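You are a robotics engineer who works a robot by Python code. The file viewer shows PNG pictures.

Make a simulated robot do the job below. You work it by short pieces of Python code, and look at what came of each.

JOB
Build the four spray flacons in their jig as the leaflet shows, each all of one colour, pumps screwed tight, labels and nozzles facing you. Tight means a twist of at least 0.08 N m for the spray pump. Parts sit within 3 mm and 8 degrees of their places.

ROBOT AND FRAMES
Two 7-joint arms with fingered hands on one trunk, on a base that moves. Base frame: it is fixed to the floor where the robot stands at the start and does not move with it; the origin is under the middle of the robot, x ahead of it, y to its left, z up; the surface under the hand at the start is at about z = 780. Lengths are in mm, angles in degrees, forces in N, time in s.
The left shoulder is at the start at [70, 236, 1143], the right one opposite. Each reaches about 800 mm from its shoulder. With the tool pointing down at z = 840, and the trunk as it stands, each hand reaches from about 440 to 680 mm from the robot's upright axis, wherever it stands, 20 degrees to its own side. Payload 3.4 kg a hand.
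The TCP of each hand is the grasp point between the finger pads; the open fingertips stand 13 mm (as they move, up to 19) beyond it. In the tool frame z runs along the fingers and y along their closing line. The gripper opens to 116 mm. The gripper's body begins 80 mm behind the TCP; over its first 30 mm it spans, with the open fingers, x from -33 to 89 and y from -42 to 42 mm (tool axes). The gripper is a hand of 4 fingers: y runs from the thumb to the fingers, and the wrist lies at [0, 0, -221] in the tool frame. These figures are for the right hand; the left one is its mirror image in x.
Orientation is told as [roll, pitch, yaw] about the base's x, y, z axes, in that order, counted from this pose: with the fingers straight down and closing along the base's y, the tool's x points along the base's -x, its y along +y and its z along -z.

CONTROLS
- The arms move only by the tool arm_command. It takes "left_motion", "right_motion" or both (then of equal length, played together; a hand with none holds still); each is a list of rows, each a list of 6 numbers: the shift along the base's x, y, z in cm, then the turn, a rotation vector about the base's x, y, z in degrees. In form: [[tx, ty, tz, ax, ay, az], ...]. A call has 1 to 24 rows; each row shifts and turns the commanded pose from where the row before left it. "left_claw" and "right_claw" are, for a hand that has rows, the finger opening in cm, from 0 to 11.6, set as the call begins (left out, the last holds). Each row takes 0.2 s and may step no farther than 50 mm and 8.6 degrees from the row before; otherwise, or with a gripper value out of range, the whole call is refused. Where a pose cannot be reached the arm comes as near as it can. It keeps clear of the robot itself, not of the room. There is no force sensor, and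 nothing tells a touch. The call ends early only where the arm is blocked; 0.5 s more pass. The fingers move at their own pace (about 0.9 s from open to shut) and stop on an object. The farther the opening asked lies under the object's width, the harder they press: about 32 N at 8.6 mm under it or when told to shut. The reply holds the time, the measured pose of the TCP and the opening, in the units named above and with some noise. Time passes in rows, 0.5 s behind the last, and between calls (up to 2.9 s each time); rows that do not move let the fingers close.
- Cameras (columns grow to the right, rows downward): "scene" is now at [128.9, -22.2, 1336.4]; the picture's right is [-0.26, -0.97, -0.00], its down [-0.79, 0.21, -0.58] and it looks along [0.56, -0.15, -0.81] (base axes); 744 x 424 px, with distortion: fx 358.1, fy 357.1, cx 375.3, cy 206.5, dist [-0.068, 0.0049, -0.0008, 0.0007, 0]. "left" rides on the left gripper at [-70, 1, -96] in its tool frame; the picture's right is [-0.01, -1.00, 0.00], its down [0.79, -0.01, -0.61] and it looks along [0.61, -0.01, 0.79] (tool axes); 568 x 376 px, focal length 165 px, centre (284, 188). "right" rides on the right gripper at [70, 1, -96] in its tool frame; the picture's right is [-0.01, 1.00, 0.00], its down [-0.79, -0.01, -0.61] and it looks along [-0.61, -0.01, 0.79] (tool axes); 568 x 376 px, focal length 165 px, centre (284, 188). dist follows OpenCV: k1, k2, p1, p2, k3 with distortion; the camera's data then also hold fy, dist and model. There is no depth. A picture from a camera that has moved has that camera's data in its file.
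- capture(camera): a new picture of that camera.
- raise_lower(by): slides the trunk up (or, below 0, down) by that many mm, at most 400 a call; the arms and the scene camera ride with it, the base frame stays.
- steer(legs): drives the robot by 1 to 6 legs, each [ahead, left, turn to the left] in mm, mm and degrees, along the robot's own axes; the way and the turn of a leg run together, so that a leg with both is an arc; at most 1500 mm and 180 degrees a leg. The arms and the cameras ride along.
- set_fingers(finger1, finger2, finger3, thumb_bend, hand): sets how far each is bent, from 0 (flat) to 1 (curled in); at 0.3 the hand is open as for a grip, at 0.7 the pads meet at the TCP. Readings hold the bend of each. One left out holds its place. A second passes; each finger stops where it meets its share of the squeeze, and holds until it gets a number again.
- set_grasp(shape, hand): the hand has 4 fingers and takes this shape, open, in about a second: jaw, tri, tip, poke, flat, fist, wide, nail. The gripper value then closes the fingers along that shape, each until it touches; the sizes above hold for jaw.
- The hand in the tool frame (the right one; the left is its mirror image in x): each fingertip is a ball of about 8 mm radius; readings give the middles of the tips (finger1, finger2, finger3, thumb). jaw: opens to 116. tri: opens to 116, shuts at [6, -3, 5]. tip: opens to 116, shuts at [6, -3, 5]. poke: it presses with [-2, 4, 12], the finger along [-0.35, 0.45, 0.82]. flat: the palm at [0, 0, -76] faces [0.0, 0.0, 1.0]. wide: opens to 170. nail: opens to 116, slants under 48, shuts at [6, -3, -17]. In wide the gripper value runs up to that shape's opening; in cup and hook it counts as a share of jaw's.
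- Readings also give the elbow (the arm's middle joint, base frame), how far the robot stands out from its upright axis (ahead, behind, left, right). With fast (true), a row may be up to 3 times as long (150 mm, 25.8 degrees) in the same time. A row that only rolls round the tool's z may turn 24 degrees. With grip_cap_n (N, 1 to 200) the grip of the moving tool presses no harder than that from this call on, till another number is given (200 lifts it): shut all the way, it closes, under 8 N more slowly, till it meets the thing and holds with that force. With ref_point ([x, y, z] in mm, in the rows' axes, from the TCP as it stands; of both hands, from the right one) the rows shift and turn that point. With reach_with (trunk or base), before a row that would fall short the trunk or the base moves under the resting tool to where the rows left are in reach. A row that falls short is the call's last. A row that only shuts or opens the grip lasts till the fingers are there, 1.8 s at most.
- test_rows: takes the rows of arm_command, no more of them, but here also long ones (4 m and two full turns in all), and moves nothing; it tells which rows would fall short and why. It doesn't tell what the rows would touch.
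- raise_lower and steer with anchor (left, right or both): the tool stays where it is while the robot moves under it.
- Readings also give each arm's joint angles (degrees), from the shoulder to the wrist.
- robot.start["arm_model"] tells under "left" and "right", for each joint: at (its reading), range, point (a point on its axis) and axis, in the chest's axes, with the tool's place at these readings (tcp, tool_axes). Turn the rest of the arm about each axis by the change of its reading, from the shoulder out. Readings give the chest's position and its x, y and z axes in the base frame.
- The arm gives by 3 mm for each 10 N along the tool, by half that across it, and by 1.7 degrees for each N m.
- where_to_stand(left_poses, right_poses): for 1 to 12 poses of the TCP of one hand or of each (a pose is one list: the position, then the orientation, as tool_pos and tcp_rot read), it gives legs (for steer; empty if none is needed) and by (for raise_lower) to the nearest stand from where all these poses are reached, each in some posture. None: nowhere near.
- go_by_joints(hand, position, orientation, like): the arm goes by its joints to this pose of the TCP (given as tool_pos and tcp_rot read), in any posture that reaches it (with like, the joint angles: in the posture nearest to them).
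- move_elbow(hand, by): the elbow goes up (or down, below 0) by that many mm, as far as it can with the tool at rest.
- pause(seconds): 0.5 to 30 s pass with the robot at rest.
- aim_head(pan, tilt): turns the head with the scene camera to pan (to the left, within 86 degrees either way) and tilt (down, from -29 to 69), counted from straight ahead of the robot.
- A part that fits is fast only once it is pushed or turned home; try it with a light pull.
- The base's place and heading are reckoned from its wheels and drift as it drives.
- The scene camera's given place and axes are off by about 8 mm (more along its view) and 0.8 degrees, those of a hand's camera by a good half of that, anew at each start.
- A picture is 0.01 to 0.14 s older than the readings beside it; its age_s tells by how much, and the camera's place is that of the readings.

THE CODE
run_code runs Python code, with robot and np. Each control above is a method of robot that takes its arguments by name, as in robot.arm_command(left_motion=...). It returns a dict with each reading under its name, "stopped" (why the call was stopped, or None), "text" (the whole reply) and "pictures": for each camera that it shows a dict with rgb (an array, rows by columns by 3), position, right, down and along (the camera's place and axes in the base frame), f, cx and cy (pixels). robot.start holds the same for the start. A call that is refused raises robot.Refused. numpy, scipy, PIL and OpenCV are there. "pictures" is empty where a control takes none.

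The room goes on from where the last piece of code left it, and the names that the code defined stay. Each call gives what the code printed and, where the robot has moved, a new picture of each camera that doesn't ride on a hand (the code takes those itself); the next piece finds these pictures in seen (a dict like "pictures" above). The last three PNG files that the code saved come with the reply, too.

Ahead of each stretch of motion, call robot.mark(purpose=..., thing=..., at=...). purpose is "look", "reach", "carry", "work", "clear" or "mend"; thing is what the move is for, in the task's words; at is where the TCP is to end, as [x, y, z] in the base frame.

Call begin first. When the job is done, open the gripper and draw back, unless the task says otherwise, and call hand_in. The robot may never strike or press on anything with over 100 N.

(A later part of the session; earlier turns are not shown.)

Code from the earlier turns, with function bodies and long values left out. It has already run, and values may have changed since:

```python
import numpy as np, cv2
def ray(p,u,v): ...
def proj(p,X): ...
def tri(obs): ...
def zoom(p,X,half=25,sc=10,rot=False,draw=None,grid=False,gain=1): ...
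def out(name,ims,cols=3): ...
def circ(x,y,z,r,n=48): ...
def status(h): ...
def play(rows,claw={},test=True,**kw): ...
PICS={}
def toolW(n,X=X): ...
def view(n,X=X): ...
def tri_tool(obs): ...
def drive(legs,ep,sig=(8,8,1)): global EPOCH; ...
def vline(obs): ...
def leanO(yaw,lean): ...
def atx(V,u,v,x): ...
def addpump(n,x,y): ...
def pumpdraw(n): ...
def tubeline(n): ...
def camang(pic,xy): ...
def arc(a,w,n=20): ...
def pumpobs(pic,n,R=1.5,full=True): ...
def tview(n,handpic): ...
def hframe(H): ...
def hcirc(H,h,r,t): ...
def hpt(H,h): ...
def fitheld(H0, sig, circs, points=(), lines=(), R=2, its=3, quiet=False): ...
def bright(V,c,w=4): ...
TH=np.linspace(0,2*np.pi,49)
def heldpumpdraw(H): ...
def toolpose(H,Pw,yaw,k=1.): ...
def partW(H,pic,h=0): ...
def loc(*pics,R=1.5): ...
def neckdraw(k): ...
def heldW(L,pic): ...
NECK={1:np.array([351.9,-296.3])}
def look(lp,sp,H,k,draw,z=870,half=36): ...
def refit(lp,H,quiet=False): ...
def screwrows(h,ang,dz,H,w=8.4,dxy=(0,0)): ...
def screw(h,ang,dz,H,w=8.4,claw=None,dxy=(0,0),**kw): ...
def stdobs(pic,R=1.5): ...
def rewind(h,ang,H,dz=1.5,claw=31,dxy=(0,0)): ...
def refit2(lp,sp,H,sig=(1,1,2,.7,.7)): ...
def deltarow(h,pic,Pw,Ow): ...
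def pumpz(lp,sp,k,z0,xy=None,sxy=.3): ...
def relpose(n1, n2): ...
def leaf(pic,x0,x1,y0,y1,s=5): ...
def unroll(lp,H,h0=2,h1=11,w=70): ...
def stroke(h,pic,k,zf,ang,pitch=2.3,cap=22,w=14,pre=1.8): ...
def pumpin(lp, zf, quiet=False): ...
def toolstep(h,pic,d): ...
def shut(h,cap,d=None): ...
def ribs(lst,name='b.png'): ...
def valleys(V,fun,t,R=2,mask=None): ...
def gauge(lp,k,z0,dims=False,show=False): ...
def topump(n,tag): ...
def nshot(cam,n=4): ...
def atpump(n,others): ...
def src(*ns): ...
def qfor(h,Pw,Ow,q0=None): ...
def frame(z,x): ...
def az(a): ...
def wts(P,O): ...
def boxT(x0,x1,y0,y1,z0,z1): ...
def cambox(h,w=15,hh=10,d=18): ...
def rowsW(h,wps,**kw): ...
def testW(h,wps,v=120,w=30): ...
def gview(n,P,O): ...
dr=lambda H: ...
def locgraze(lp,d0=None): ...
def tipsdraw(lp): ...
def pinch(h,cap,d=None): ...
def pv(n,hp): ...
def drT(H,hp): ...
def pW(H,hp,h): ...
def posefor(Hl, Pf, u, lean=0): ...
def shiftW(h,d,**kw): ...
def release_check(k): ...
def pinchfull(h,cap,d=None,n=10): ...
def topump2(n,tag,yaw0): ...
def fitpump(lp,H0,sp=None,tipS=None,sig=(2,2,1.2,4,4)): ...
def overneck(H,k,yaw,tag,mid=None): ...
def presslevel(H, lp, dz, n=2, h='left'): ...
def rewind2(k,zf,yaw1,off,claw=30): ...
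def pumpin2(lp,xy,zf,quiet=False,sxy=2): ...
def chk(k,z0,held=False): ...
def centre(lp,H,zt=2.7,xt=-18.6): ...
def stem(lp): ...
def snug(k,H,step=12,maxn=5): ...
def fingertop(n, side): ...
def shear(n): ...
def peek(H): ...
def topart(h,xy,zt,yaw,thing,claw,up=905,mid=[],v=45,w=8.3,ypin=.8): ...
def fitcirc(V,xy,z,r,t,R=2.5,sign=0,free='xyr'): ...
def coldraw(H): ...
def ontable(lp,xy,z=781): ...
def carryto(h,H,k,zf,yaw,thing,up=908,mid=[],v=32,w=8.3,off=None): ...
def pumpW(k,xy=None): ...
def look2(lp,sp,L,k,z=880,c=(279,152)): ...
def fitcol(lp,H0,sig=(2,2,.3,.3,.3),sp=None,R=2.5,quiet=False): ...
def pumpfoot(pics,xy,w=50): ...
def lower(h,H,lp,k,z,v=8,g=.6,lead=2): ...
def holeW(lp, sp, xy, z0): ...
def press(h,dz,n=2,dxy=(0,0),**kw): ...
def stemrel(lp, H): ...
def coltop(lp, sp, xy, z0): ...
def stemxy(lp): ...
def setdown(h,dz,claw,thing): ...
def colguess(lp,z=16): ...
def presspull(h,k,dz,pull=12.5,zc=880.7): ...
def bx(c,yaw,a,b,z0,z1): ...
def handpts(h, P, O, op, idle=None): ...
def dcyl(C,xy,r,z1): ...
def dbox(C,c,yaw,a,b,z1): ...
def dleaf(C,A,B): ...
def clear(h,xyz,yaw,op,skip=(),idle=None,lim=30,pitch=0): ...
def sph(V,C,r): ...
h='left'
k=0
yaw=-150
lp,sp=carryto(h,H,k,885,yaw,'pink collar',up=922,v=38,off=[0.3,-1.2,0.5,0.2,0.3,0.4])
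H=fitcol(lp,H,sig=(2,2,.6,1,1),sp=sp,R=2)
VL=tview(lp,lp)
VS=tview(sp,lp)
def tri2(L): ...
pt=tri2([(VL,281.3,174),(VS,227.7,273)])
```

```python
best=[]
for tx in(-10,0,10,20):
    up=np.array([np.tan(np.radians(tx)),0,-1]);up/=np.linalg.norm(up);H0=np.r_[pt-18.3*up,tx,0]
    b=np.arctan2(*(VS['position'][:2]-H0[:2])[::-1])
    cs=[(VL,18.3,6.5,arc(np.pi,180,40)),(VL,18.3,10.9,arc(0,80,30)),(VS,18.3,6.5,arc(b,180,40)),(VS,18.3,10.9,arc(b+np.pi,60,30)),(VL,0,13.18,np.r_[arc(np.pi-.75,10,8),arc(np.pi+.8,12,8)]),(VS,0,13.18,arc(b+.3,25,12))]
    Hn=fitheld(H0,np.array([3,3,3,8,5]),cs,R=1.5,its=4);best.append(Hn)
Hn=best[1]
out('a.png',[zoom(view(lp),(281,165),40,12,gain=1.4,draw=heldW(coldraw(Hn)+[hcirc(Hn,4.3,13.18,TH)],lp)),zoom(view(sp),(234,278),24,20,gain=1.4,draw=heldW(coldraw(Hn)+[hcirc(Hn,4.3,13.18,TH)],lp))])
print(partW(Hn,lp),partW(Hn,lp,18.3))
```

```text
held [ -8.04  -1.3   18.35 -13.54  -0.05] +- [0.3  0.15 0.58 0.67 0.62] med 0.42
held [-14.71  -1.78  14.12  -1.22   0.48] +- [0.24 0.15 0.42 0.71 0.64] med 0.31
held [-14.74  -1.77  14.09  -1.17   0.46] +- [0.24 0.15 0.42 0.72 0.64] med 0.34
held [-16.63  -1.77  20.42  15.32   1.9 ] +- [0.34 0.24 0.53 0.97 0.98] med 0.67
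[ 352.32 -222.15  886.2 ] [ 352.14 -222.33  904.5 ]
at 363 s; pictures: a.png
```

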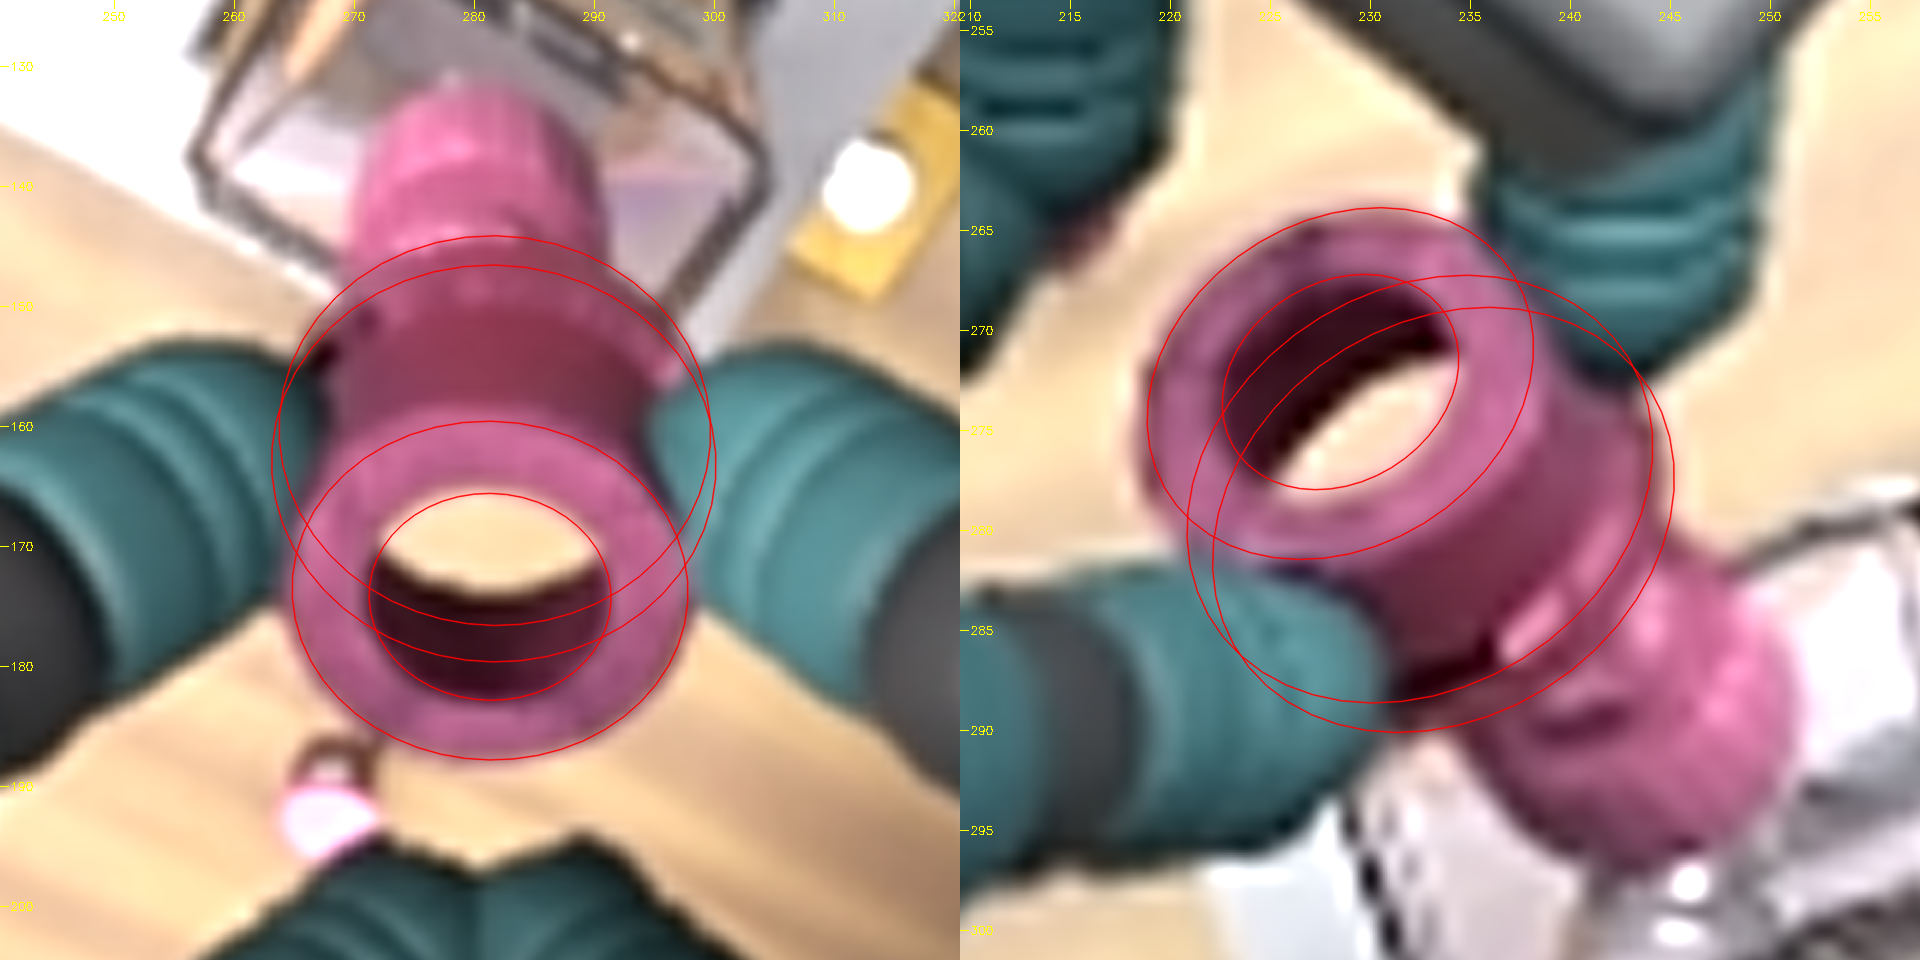

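```python
H=Hn.copy();NECK[0]=np.array([350.7,-224.4])
robot.mark(purpose='carry',thing='pink collar',at=[365.,-219.,884.])
lp,sp=lower(h,H,lp,k,870.5,g=.9,lead=3)
def fitcol2(lp,H0,sp=None,sig=(2,2,1,2,2),R=1.6):
    VL=tview(lp,lp);a=np.pi if PICS[lp]['cam']=='left' else 0
    cs=[(VL,18.3,6.5,arc(a,180,40)),(VL,18.3,10.9,arc(a+np.pi,80,30)),(VL,0,13.18,arc(a,50,24))]
    if sp:
        VS=tview(sp,lp);b=np.arctan2(*(VS['position'][:2]-np.array(H0[:2]))[::-1]);cs+=[(VS,18.3,6.5,arc(b,180,40)),(VS,18.3,10.9,arc(b+np.pi,60,30))]
    H=fitheld(np.array(H0,float),np.array(sig),cs,R=R,its=4);print('  pinch',hpt(H,H[2]-4),'foot W',partW(H,lp),'tips',PICS[lp]['tips'][[0,3]].round(1).tolist());return H
H=fitcol2(lp,H,sp)
look2(lp,sp,heldW(coldraw(H),lp)+pumpW(k)[:1],k,z=875,c=(281,158))
```

```text
left pos [ 365.7 -217.3  885.1] rot [   0.3   -0.4 -149.6] w 13.6 | meas-cmd [0.95 1.3  0.9 ] [0.17, 0.31, 0.58] 
   q [  88.7   40.9  -83.4  125.9  -87.4   94.7 -139.6] elbow [ 388.1   86.8 1078.5] chest [   4.1 -218.7 1079.4] t 364.3
L157 d [ 0.27 -0.01 -0.14 -0.   -0.01  0.04] med 0.10 ['jigtop']
S73 d [ 0.13 -0.15  0.14 -0.03 -0.02  0.  ] med 0.13 ['jigtop', 'capTeal', 'capPink', 'colYelH', 'actPink', 'actYel', 'actPur']
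offs [[0.71 0.65 0.42 0.16 0.34 0.67]] foot [ 351.95 -223.35  870.6 ] [ 350.7 -224.4] [[-19.4, 12.6, 4.1], [-18.9, -18.0, 2.8]]
held [-14.77  -1.74  13.84  -0.92   0.64] +- [0.21 0.2  0.39 0.69 0.76] med 0.15
  pinch [-14.93  -1.63   4.  ] foot W [ 351.93 -223.41  870.89] tips [[-19.4, 12.6, 4.1], [-18.9, -18.0, 2.8]]
at 364 s; pictures: scene, a.png
```

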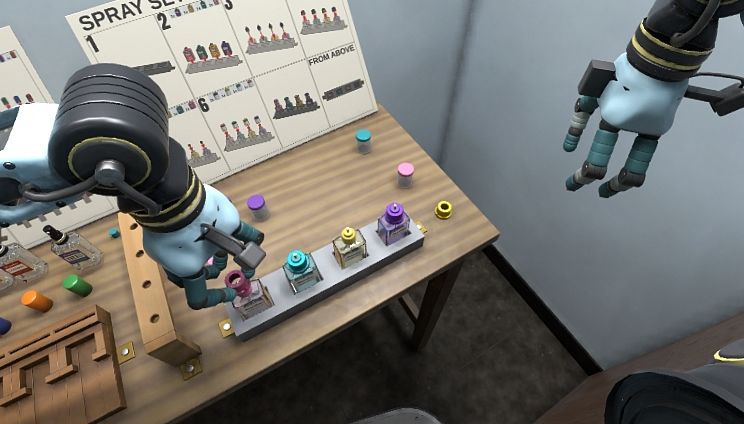

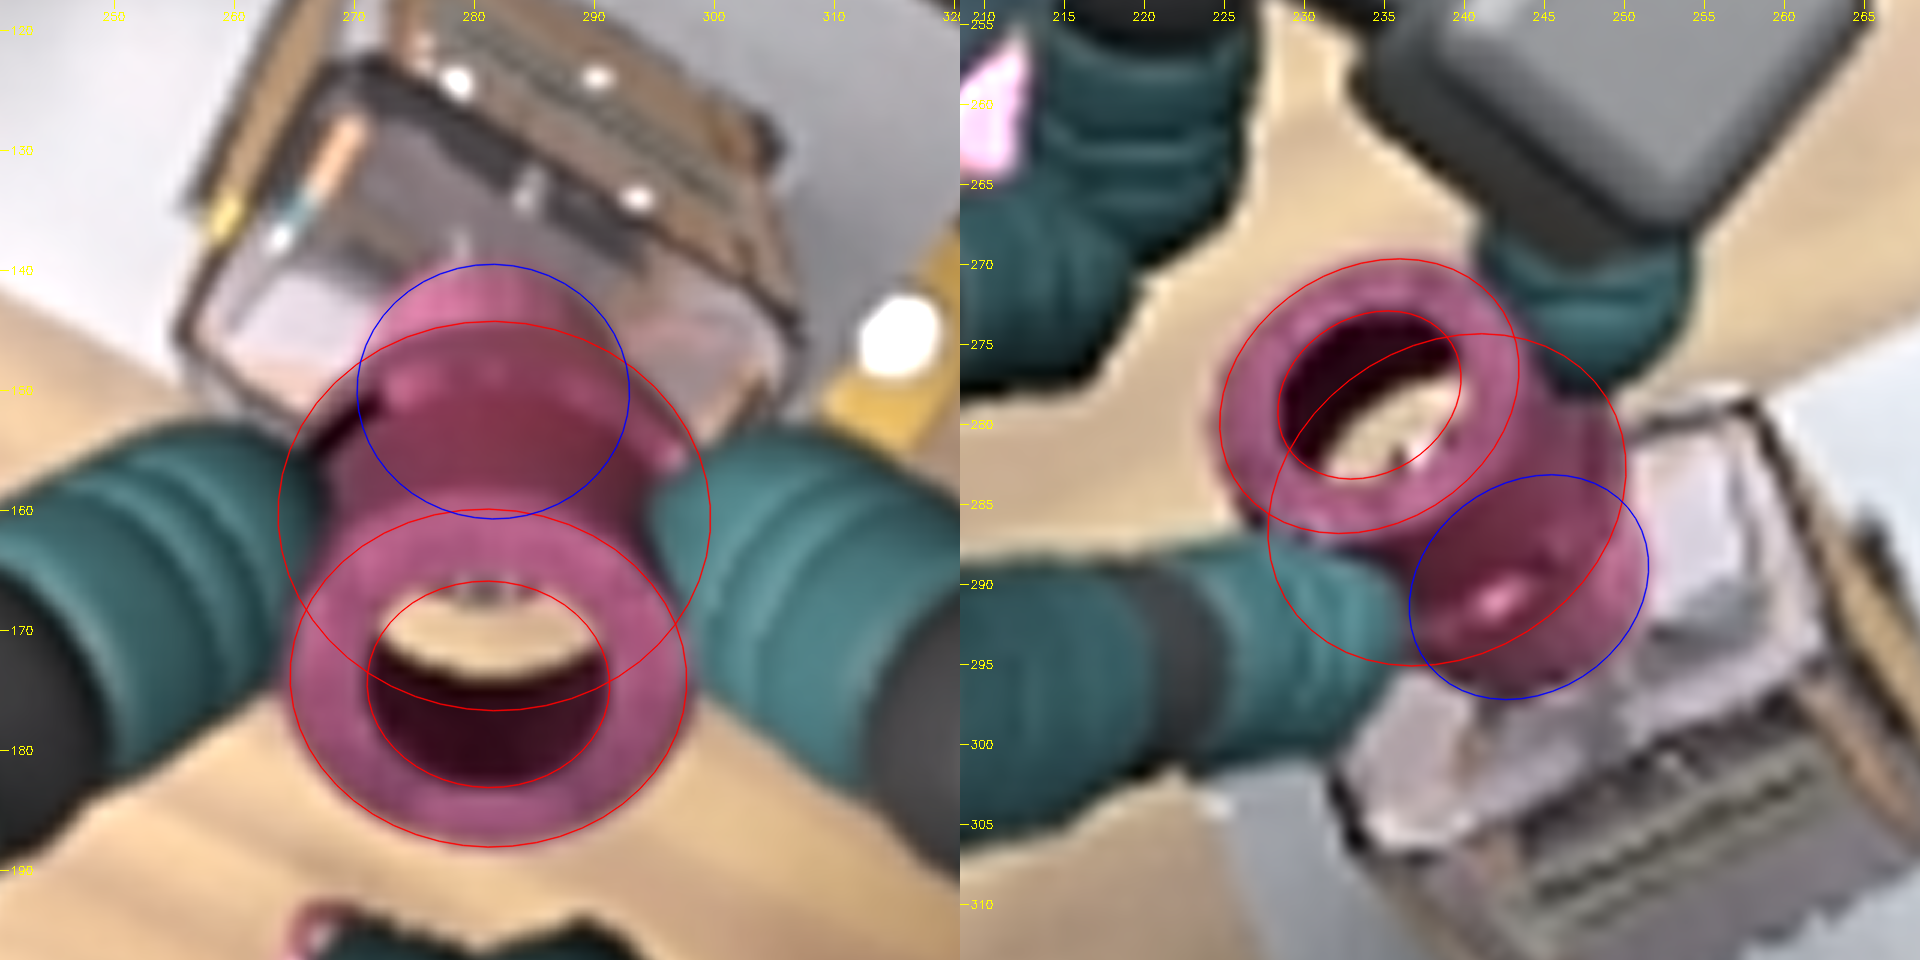

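```python
print(pumpfoot([lp,sp],NECK[0],w=35))
robot.mark(purpose='carry',thing='pink collar',at=[364.,-219.,867.])
lp,sp=lower(h,H,lp,k,862,v=4,g=1.0,lead=1)
H=fitcol2(lp,H,sp)
look2(lp,sp,heldW(coldraw(H),lp)+pumpW(k)[2:],k,z=870,c=(281,160))
```

```text
[ 350.74 -224.82]
left pos [ 365.1 -218.   875.2] rot [   0.3   -0.5 -149.6] w 13.6 | meas-cmd [ 1.57  1.6  -0.11] [0.12, 0.4, 0.58] 
   q [  87.7   40.9  -84.3  126.1  -88.8   93.9 -139.3] elbow [ 390.6   86.  1071.1] chest [   4.1 -218.7 1079.4] t 365.2
L158 d [-0.28  0.09  0.01 -0.01  0.01  0.04] med 0.09 ['jigtop']
S74 d [ 0.03 -0.26  0.14 -0.01 -0.04 -0.  ] med 0.15 ['jigtop', 'capTeal', 'capPink', 'colYelH', 'actPink', 'actYel', 'actPur']
offs [[0.64 0.79 0.3  0.14 0.39 0.64]] foot [ 350.62 -224.26  861.89] [ 350.7 -224.4] [[-19.4, 12.6, 4.1], [-18.9, -18.0, 2.8]]
held [-14.55  -1.68  13.89  -1.22   0.19] +- [0.21 0.2  0.38 0.64 0.75] med 0.16
  pinch [-14.76  -1.65   4.  ] foot W [ 350.83 -224.2   861.83] tips [[-19.4, 12.6, 4.1], [-18.9, -18.0, 2.8]]
at 365 s; pictures: scene, a.png
```

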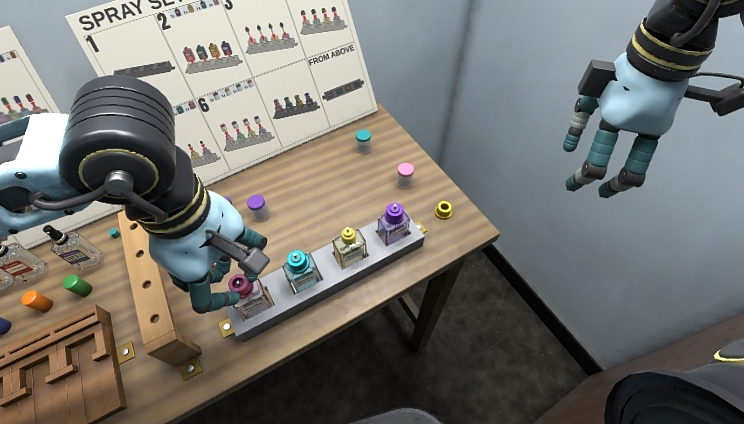

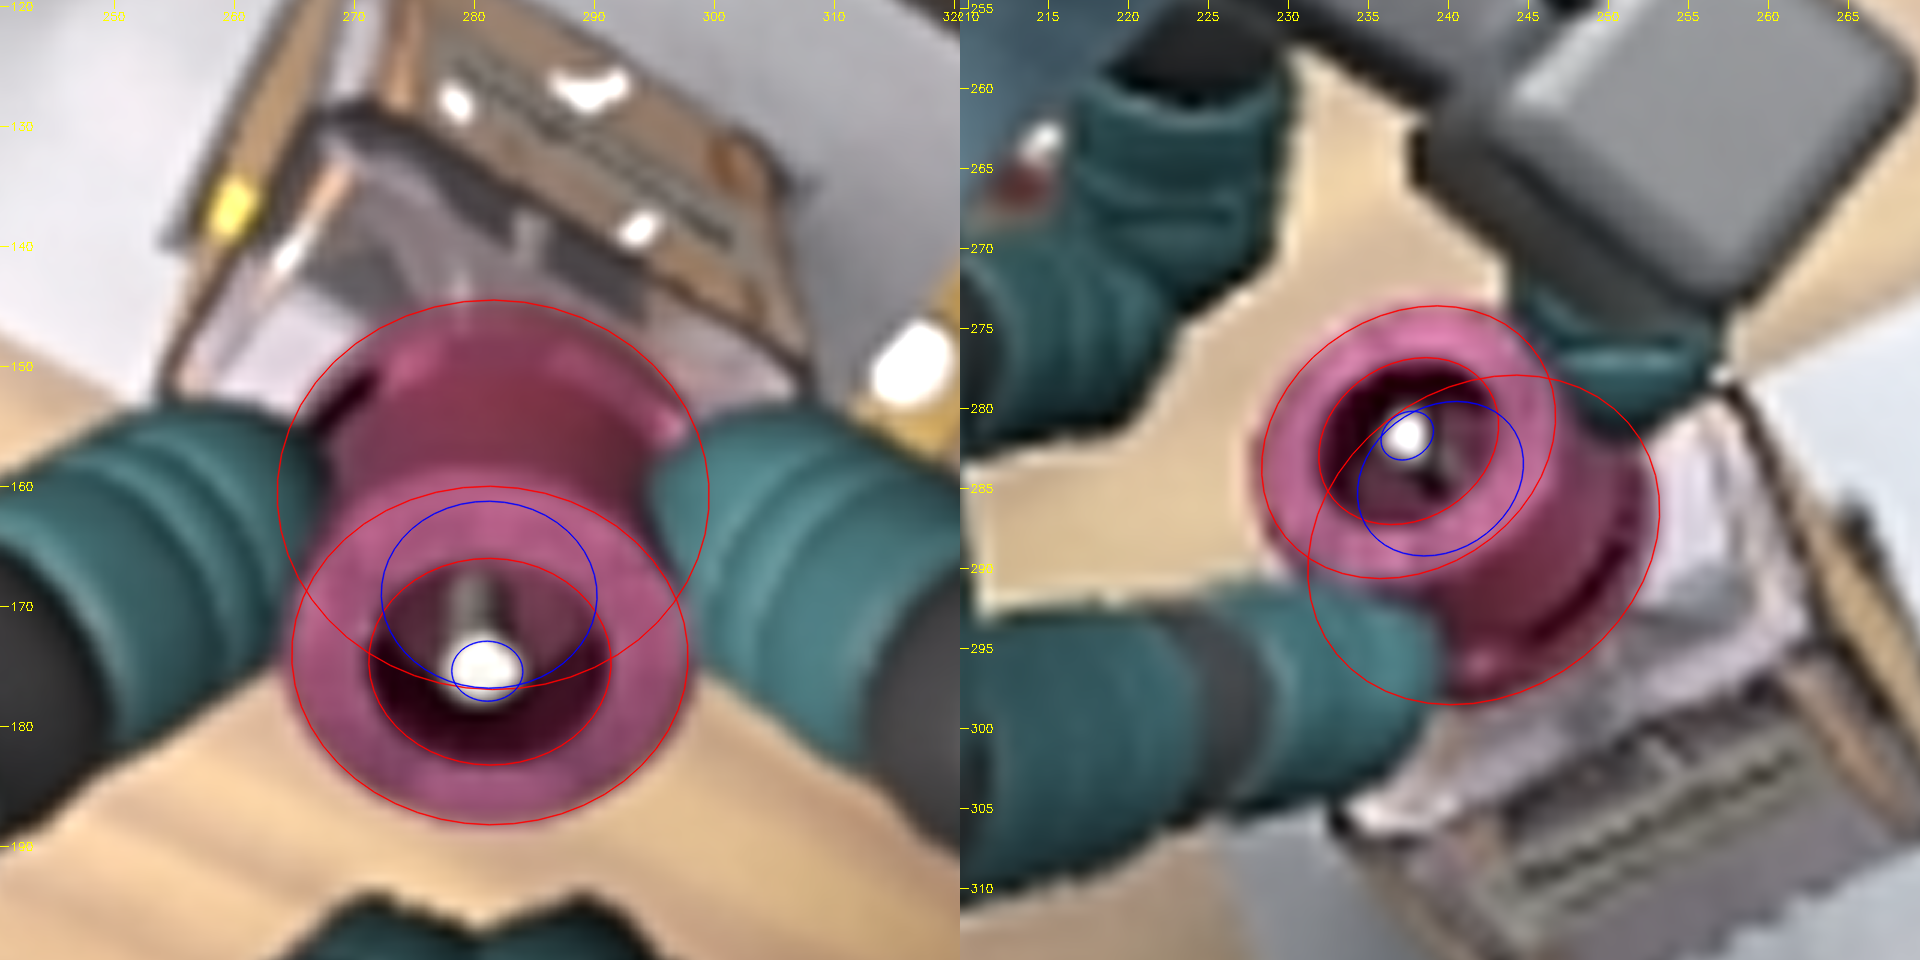

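```python
lp,sp=lower(h,H,lp,k,853.8,v=4.5,g=0)
H=fitcol2(lp,H,sp)
robot.mark(purpose='mend',thing='pink collar',at=[368.,-217.,868.5])
d=toolstep(h,lp,[H[0]+18.8,H[1]-.5,0]);d[2]=0.5;print(d)
play({h:[[0.]*6]*3+[list(np.r_[d/10,0,0,0])]},{h:33});status(h)
lp=nshot(h);sp=nshot('scene');loc(lp,sp)
H=fitcol2(lp,ontable(lp,NECK[k],853.5),sp)
look2(lp,sp,heldW(coldraw(H),lp)+pumpW(k)[2:],k,z=865,c=(281,160))
```

```text
left pos [ 363.6 -218.3  867.6] rot [   0.3   -0.4 -149.6] w 13.6 | meas-cmd [0.07 1.3  0.32] [0.17, 0.31, 0.58] 
   q [  86.9   40.9  -85.1  126.3  -90.1   93.2 -139.3] elbow [ 388.3   85.8 1069.3] chest [   4.1 -218.8 1079.4] t 366.1
L159 d [ 0.28 -0.16 -0.14  0.   -0.01  0.01] med 0.10 ['jigtop']
S75 d [ 0.26 -0.03 -0.03 -0.08  0.    0.04] med 0.17 ['jigtop', 'capTeal', 'capPink', 'colYelH', 'actPink', 'actYel', 'actPur']
offs [[ 0.24  1.   -0.14  0.12  0.31  0.67]] foot [ 350.45 -224.01  853.34] [ 350.7 -224.4] [[-19.4, 12.6, 4.1], [-18.9, -18.0, 2.8]]
held [-15.    -1.56  13.93   1.02  -1.03] +- [0.25 0.25 0.4  0.81 0.92] med 0.36
  pinch [-14.82  -1.73   4.  ] foot W [ 350.13 -224.34  853.31] tips [[-19.4, 12.6, 4.1], [-18.9, -18.0, 2.8]]
[2.23 3.7  0.5 ]
left pos [ 365.7 -213.3  866.8] rot [   0.4   -0.5 -149.6] w 31.9 | meas-cmd [-0.06  2.6  -0.98] [0.03, 0.35, 0.58] 
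   q [  86.9   41.9  -84.9  126.5  -90.    93.2 -140. ] elbow [ 387.5   92.2 1069.3] chest [   4.1 -218.5 1079.4] t 367.9
L160 d [-0.08 -0.34  0.23 -0.01 -0.04  0.04] med 0.18 ['jigtop', 'actPink', 'actYel']
S76 d [-0.01 -0.29  0.18 -0.   -0.03 -0.01] med 0.15 ['jigtop', 'capTeal', 'capPink', 'colYelH', 'actPink', 'actYel', 'actPur']
held [-18.08   0.44  15.73   3.86   1.91] +- [0.24 0.23 0.44 0.72 0.87] med 0.29
  pinch [-17.29   0.83   4.03] foot W [ 350.78 -223.53  851.91] tips [[-19.0, 23.6, 4.9], [-19.0, -24.0, 4.4]]
at 368 s; pictures: scene, a.png
```

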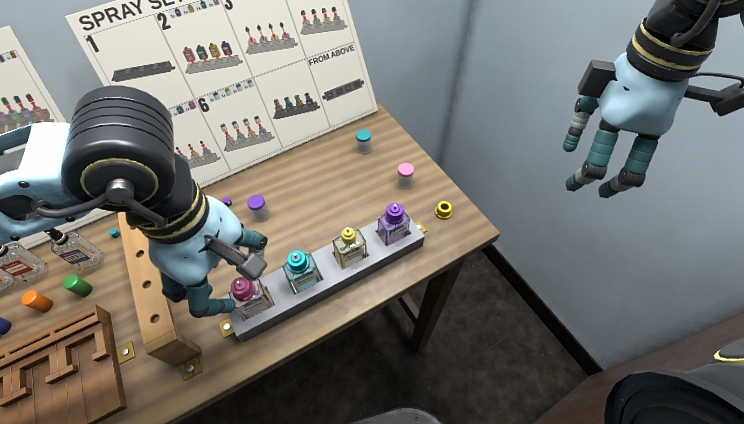

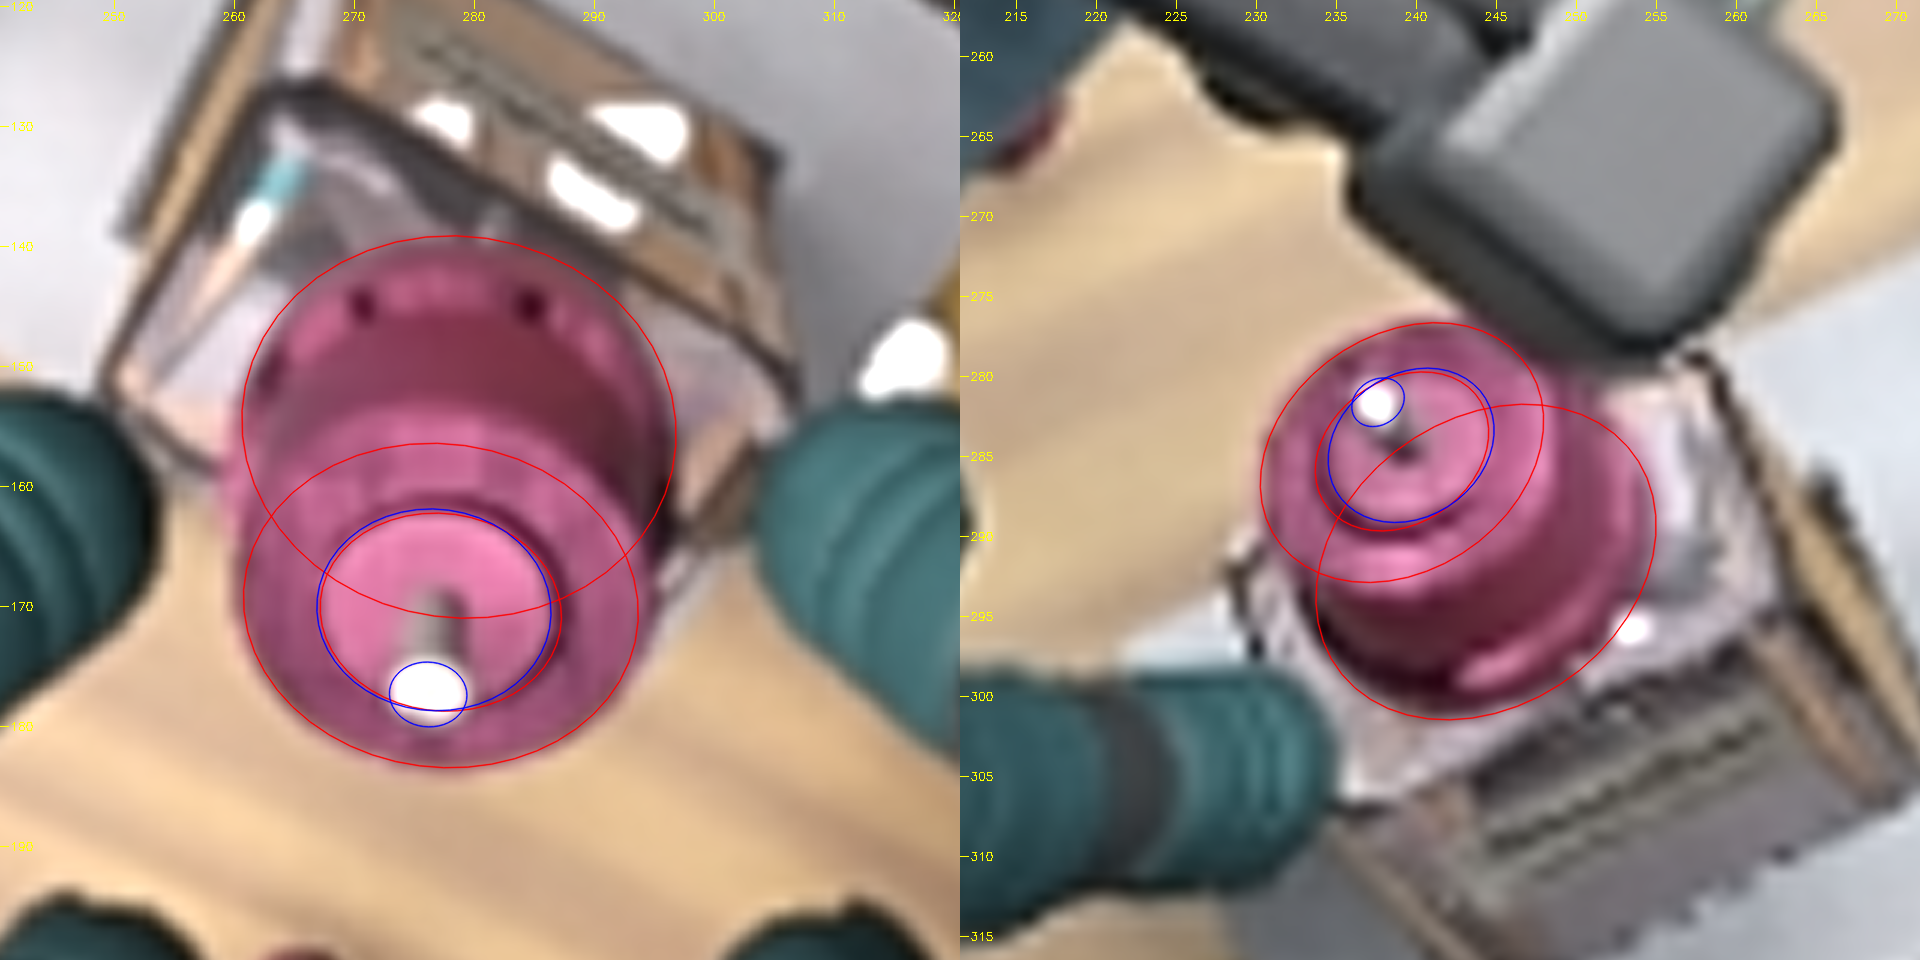

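```python
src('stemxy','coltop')
print(stemxy(lp),stemxy(sp),ontable(lp,stemxy(lp),863.5),toolW(lp)[0])
print(coltop(lp,None,stemxy(lp),853))
```

```text
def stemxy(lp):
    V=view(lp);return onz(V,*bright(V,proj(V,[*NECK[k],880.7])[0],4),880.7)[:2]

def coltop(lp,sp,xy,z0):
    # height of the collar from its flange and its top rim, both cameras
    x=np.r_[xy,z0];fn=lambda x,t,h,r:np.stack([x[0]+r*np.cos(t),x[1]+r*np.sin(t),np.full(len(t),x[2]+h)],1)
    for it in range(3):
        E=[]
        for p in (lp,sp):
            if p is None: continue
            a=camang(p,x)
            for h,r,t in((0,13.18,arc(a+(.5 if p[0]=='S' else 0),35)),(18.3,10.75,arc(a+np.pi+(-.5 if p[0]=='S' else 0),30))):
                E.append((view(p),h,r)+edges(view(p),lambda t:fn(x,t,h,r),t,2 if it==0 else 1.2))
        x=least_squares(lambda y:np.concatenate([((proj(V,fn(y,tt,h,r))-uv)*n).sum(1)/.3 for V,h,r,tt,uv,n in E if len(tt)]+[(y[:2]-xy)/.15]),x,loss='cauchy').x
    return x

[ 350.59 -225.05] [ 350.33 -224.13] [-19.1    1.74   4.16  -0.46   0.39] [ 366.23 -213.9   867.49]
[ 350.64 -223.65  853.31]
at 368 s; pictures: none, as the robot has not moved
```

```python
robot.mark(purpose='work',thing='pink collar',at=[366.,-214.,865.])
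pinchfull(h,24,None,n=12)
lp=nshot(h);sp=nshot('scene');loc(lp,sp);print(toolW(lp)[0],stemxy(lp),ontable(lp,stemxy(lp),863.5),coltop(lp,None,stemxy(lp),853))
look2(lp,sp,pumpW(k)[2:],k,z=865,c=(281,160))
```

```text
left pos [ 365.6 -213.6  866.7] rot [   0.3   -0.4 -149.6] w 11.4 | meas-cmd [-0.16  2.3  -1.08] [0.17, 0.31, 0.58] 
   q [  86.9   41.8  -84.9  126.5  -90.    93.3 -140. ] elbow [ 387.5   92.2 1069.3] chest [   4.  -218.8 1079.4] t 370.9
   tips [[-19.4, 16.7, 5.0], [19.4, 4.8, 4.1], [19.4, -5.9, 3.9], [-19.7, -15.9, 4.1]]
L161 d [-0.05 -0.26  0.05 -0.02 -0.    0.04] med 0.11 ['jigtop']
S77 d [-0.07 -0.24  0.3  -0.   -0.04  0.01] med 0.15 ['jigtop', 'capTeal', 'capPink', 'colYelH', 'actPink', 'actYel', 'actPur']
[ 366.16 -214.07  867.28] [ 350.54 -224.03] [-18.48   0.72   3.92  -0.43   0.31] [ 349.15 -224.08  857.12]
at 371 s; pictures: scene, a.png
```

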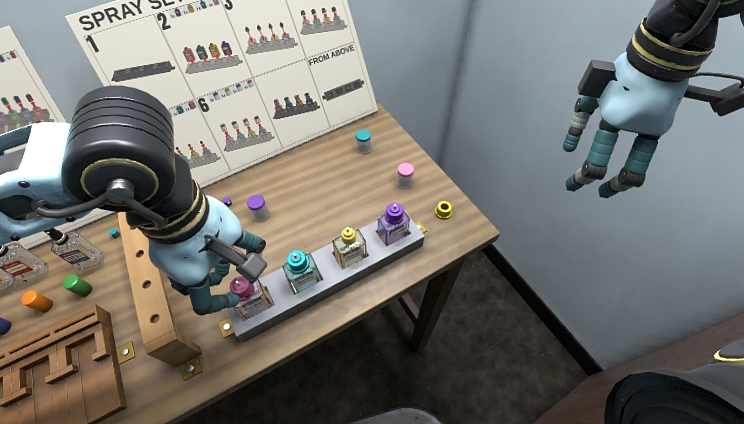

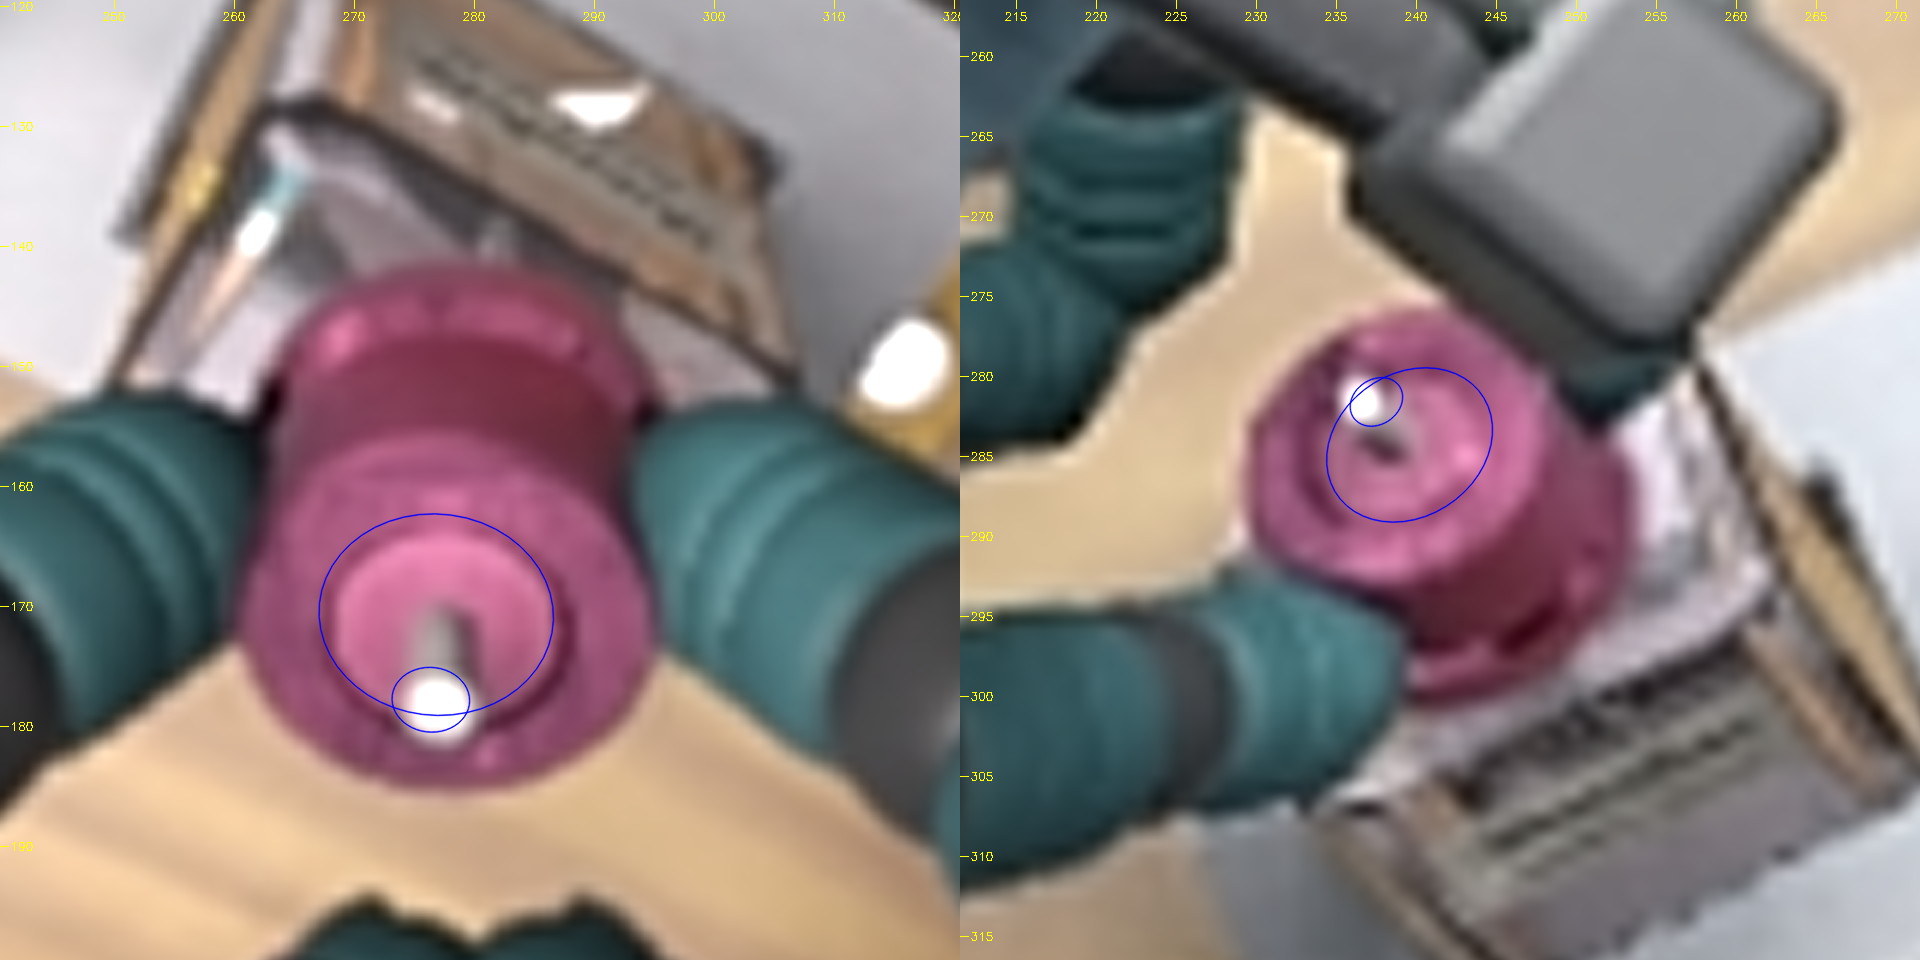

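```python
lp,sp=press(h,-11.8,5,grip_cap_n=24);print(stemxy(lp),coltop(lp,None,stemxy(lp),852));l0=lp
c=proj(view(l0),[*NECK[k],867])[0]
out('a.png',[zoom(view(l0),c,40,12,draw=pumpW(k)[2:]+[circ(*NECK[k],851.6,13.18)],gain=1.2),zoom(view('L141'),c,40,12,draw=pumpW(1)[2:]+[circ(*NECK[1],851.6,13.18)],gain=1.2)])
print(toolW('L141')[0],PICS['L141']['cmd'][0],PICS['L141']['tips'].round(1).tolist())
```

```text
left pos [ 363.8 -216.4  861.9] rot [   0.6   -0.8 -149.5] w 12.6 | meas-cmd [-1.96 -0.5   5.92] [-0.29, 0.51, 0.68] 
   q [  86.    41.9  -85.3  126.3  -90.9   92.4 -140.3] elbow [ 387.3   91.7 1067.2] chest [   1.4 -218.2 1078.6] t 372.2
L162 d [ 0.46  0.33 -0.03  0.03 -0.   -0.  ] med 0.09 ['jigtop']
S78 d [-0.04 -0.13  0.43 -0.03 -0.02  0.02] med 0.13 ['jigtop', 'capTeal', 'capPink', 'colYelH', 'actPink', 'actYel', 'actPur']
offs [[-1.35 -0.58  6.1  -0.26  0.57  0.64]] TCP [ 364.57 -215.88  862.08] [[-18.6, 15.8, 4.2], [-19.0, -14.7, 2.3]]
[ 350.86 -225.34] [ 351.21 -224.42  851.74]
[ 367.8  -285.87  864.11] [ 367.75 -285.09  857.76] [[-18.9, 17.7, 3.6], [18.1, 6.0, 3.8], [18.9, -2.4, 4.2], [-19.5, -14.2, 3.2]]
at 372 s; pictures: scene, a.png
```

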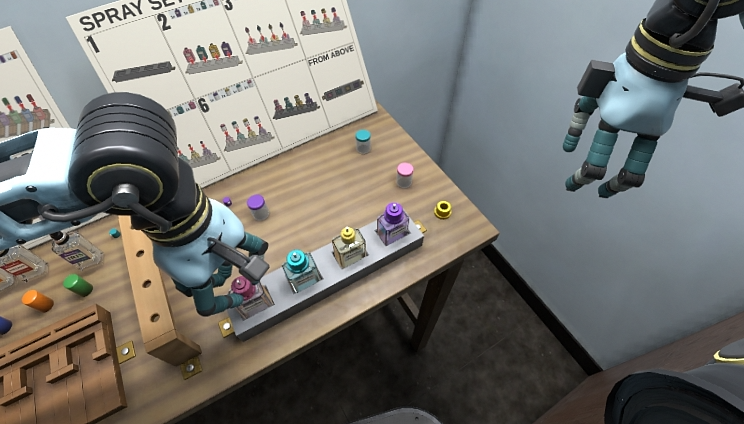

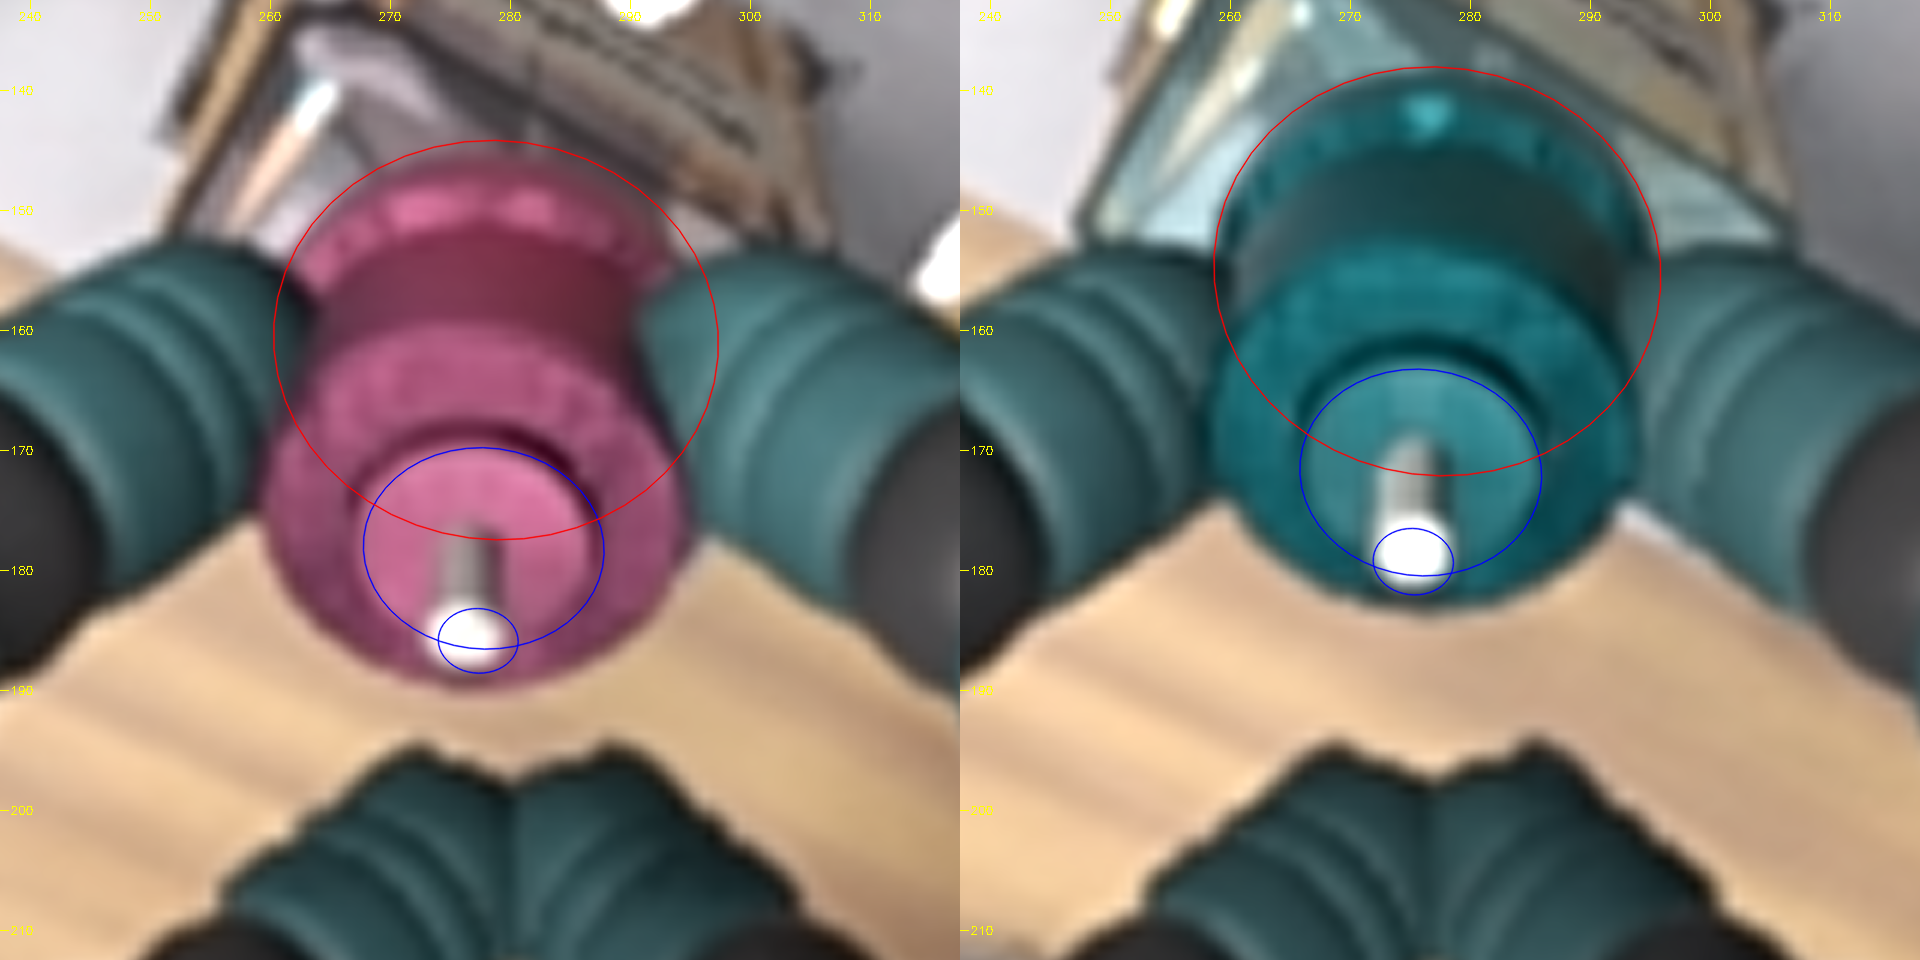

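```python
lp,sp=press(h,11.5,4)
print(stemxy(lp))
out('a.png',[zoom(view(l0),c,40,12,draw=pumpW(k)[2:],gain=1.2),zoom(view(lp),c,40,12,draw=pumpW(k)[2:],gain=1.2)])
out('b.png',[zoom(view(p),(*NECK[k],850),32,14,draw=pumpW(k)[2:]+bx(NECK[k],0,25.6,37.2,844,845.5)[1:2],gain=1.2) for p in('S78',sp)])
```

```text
left pos [ 366.1 -215.1  866.3] rot [   0.3   -0.4 -149.6] w 12.1 | meas-cmd [ 0.34  0.8  -1.18] [0.17, 0.31, 0.58] 
   q [  86.6   41.9  -84.9  126.4  -90.3   93.2 -140.2] elbow [ 385.1   93.1 1066.4] chest [   4.4 -218.5 1079.3] t 373.5
L163 d [ 0.22  0.07 -0.01  0.   -0.01  0.03] med 0.10 ['jigtop']
S79 d [ 0.12 -0.19 -0.06 -0.03 -0.03 -0.01] med 0.14 ['jigtop', 'capTeal', 'capPink', 'colYelH', 'actPink', 'actYel', 'actPur']
offs [[ 1.07  0.83 -0.73  0.21  0.34  0.65]] TCP [ 366.99 -214.48  866.75] [[-18.6, 15.8, 4.2], [-19.0, -14.7, 2.3]]
[ 353.8  -223.55]
at 374 s; pictures: scene, a.png, b.png
```

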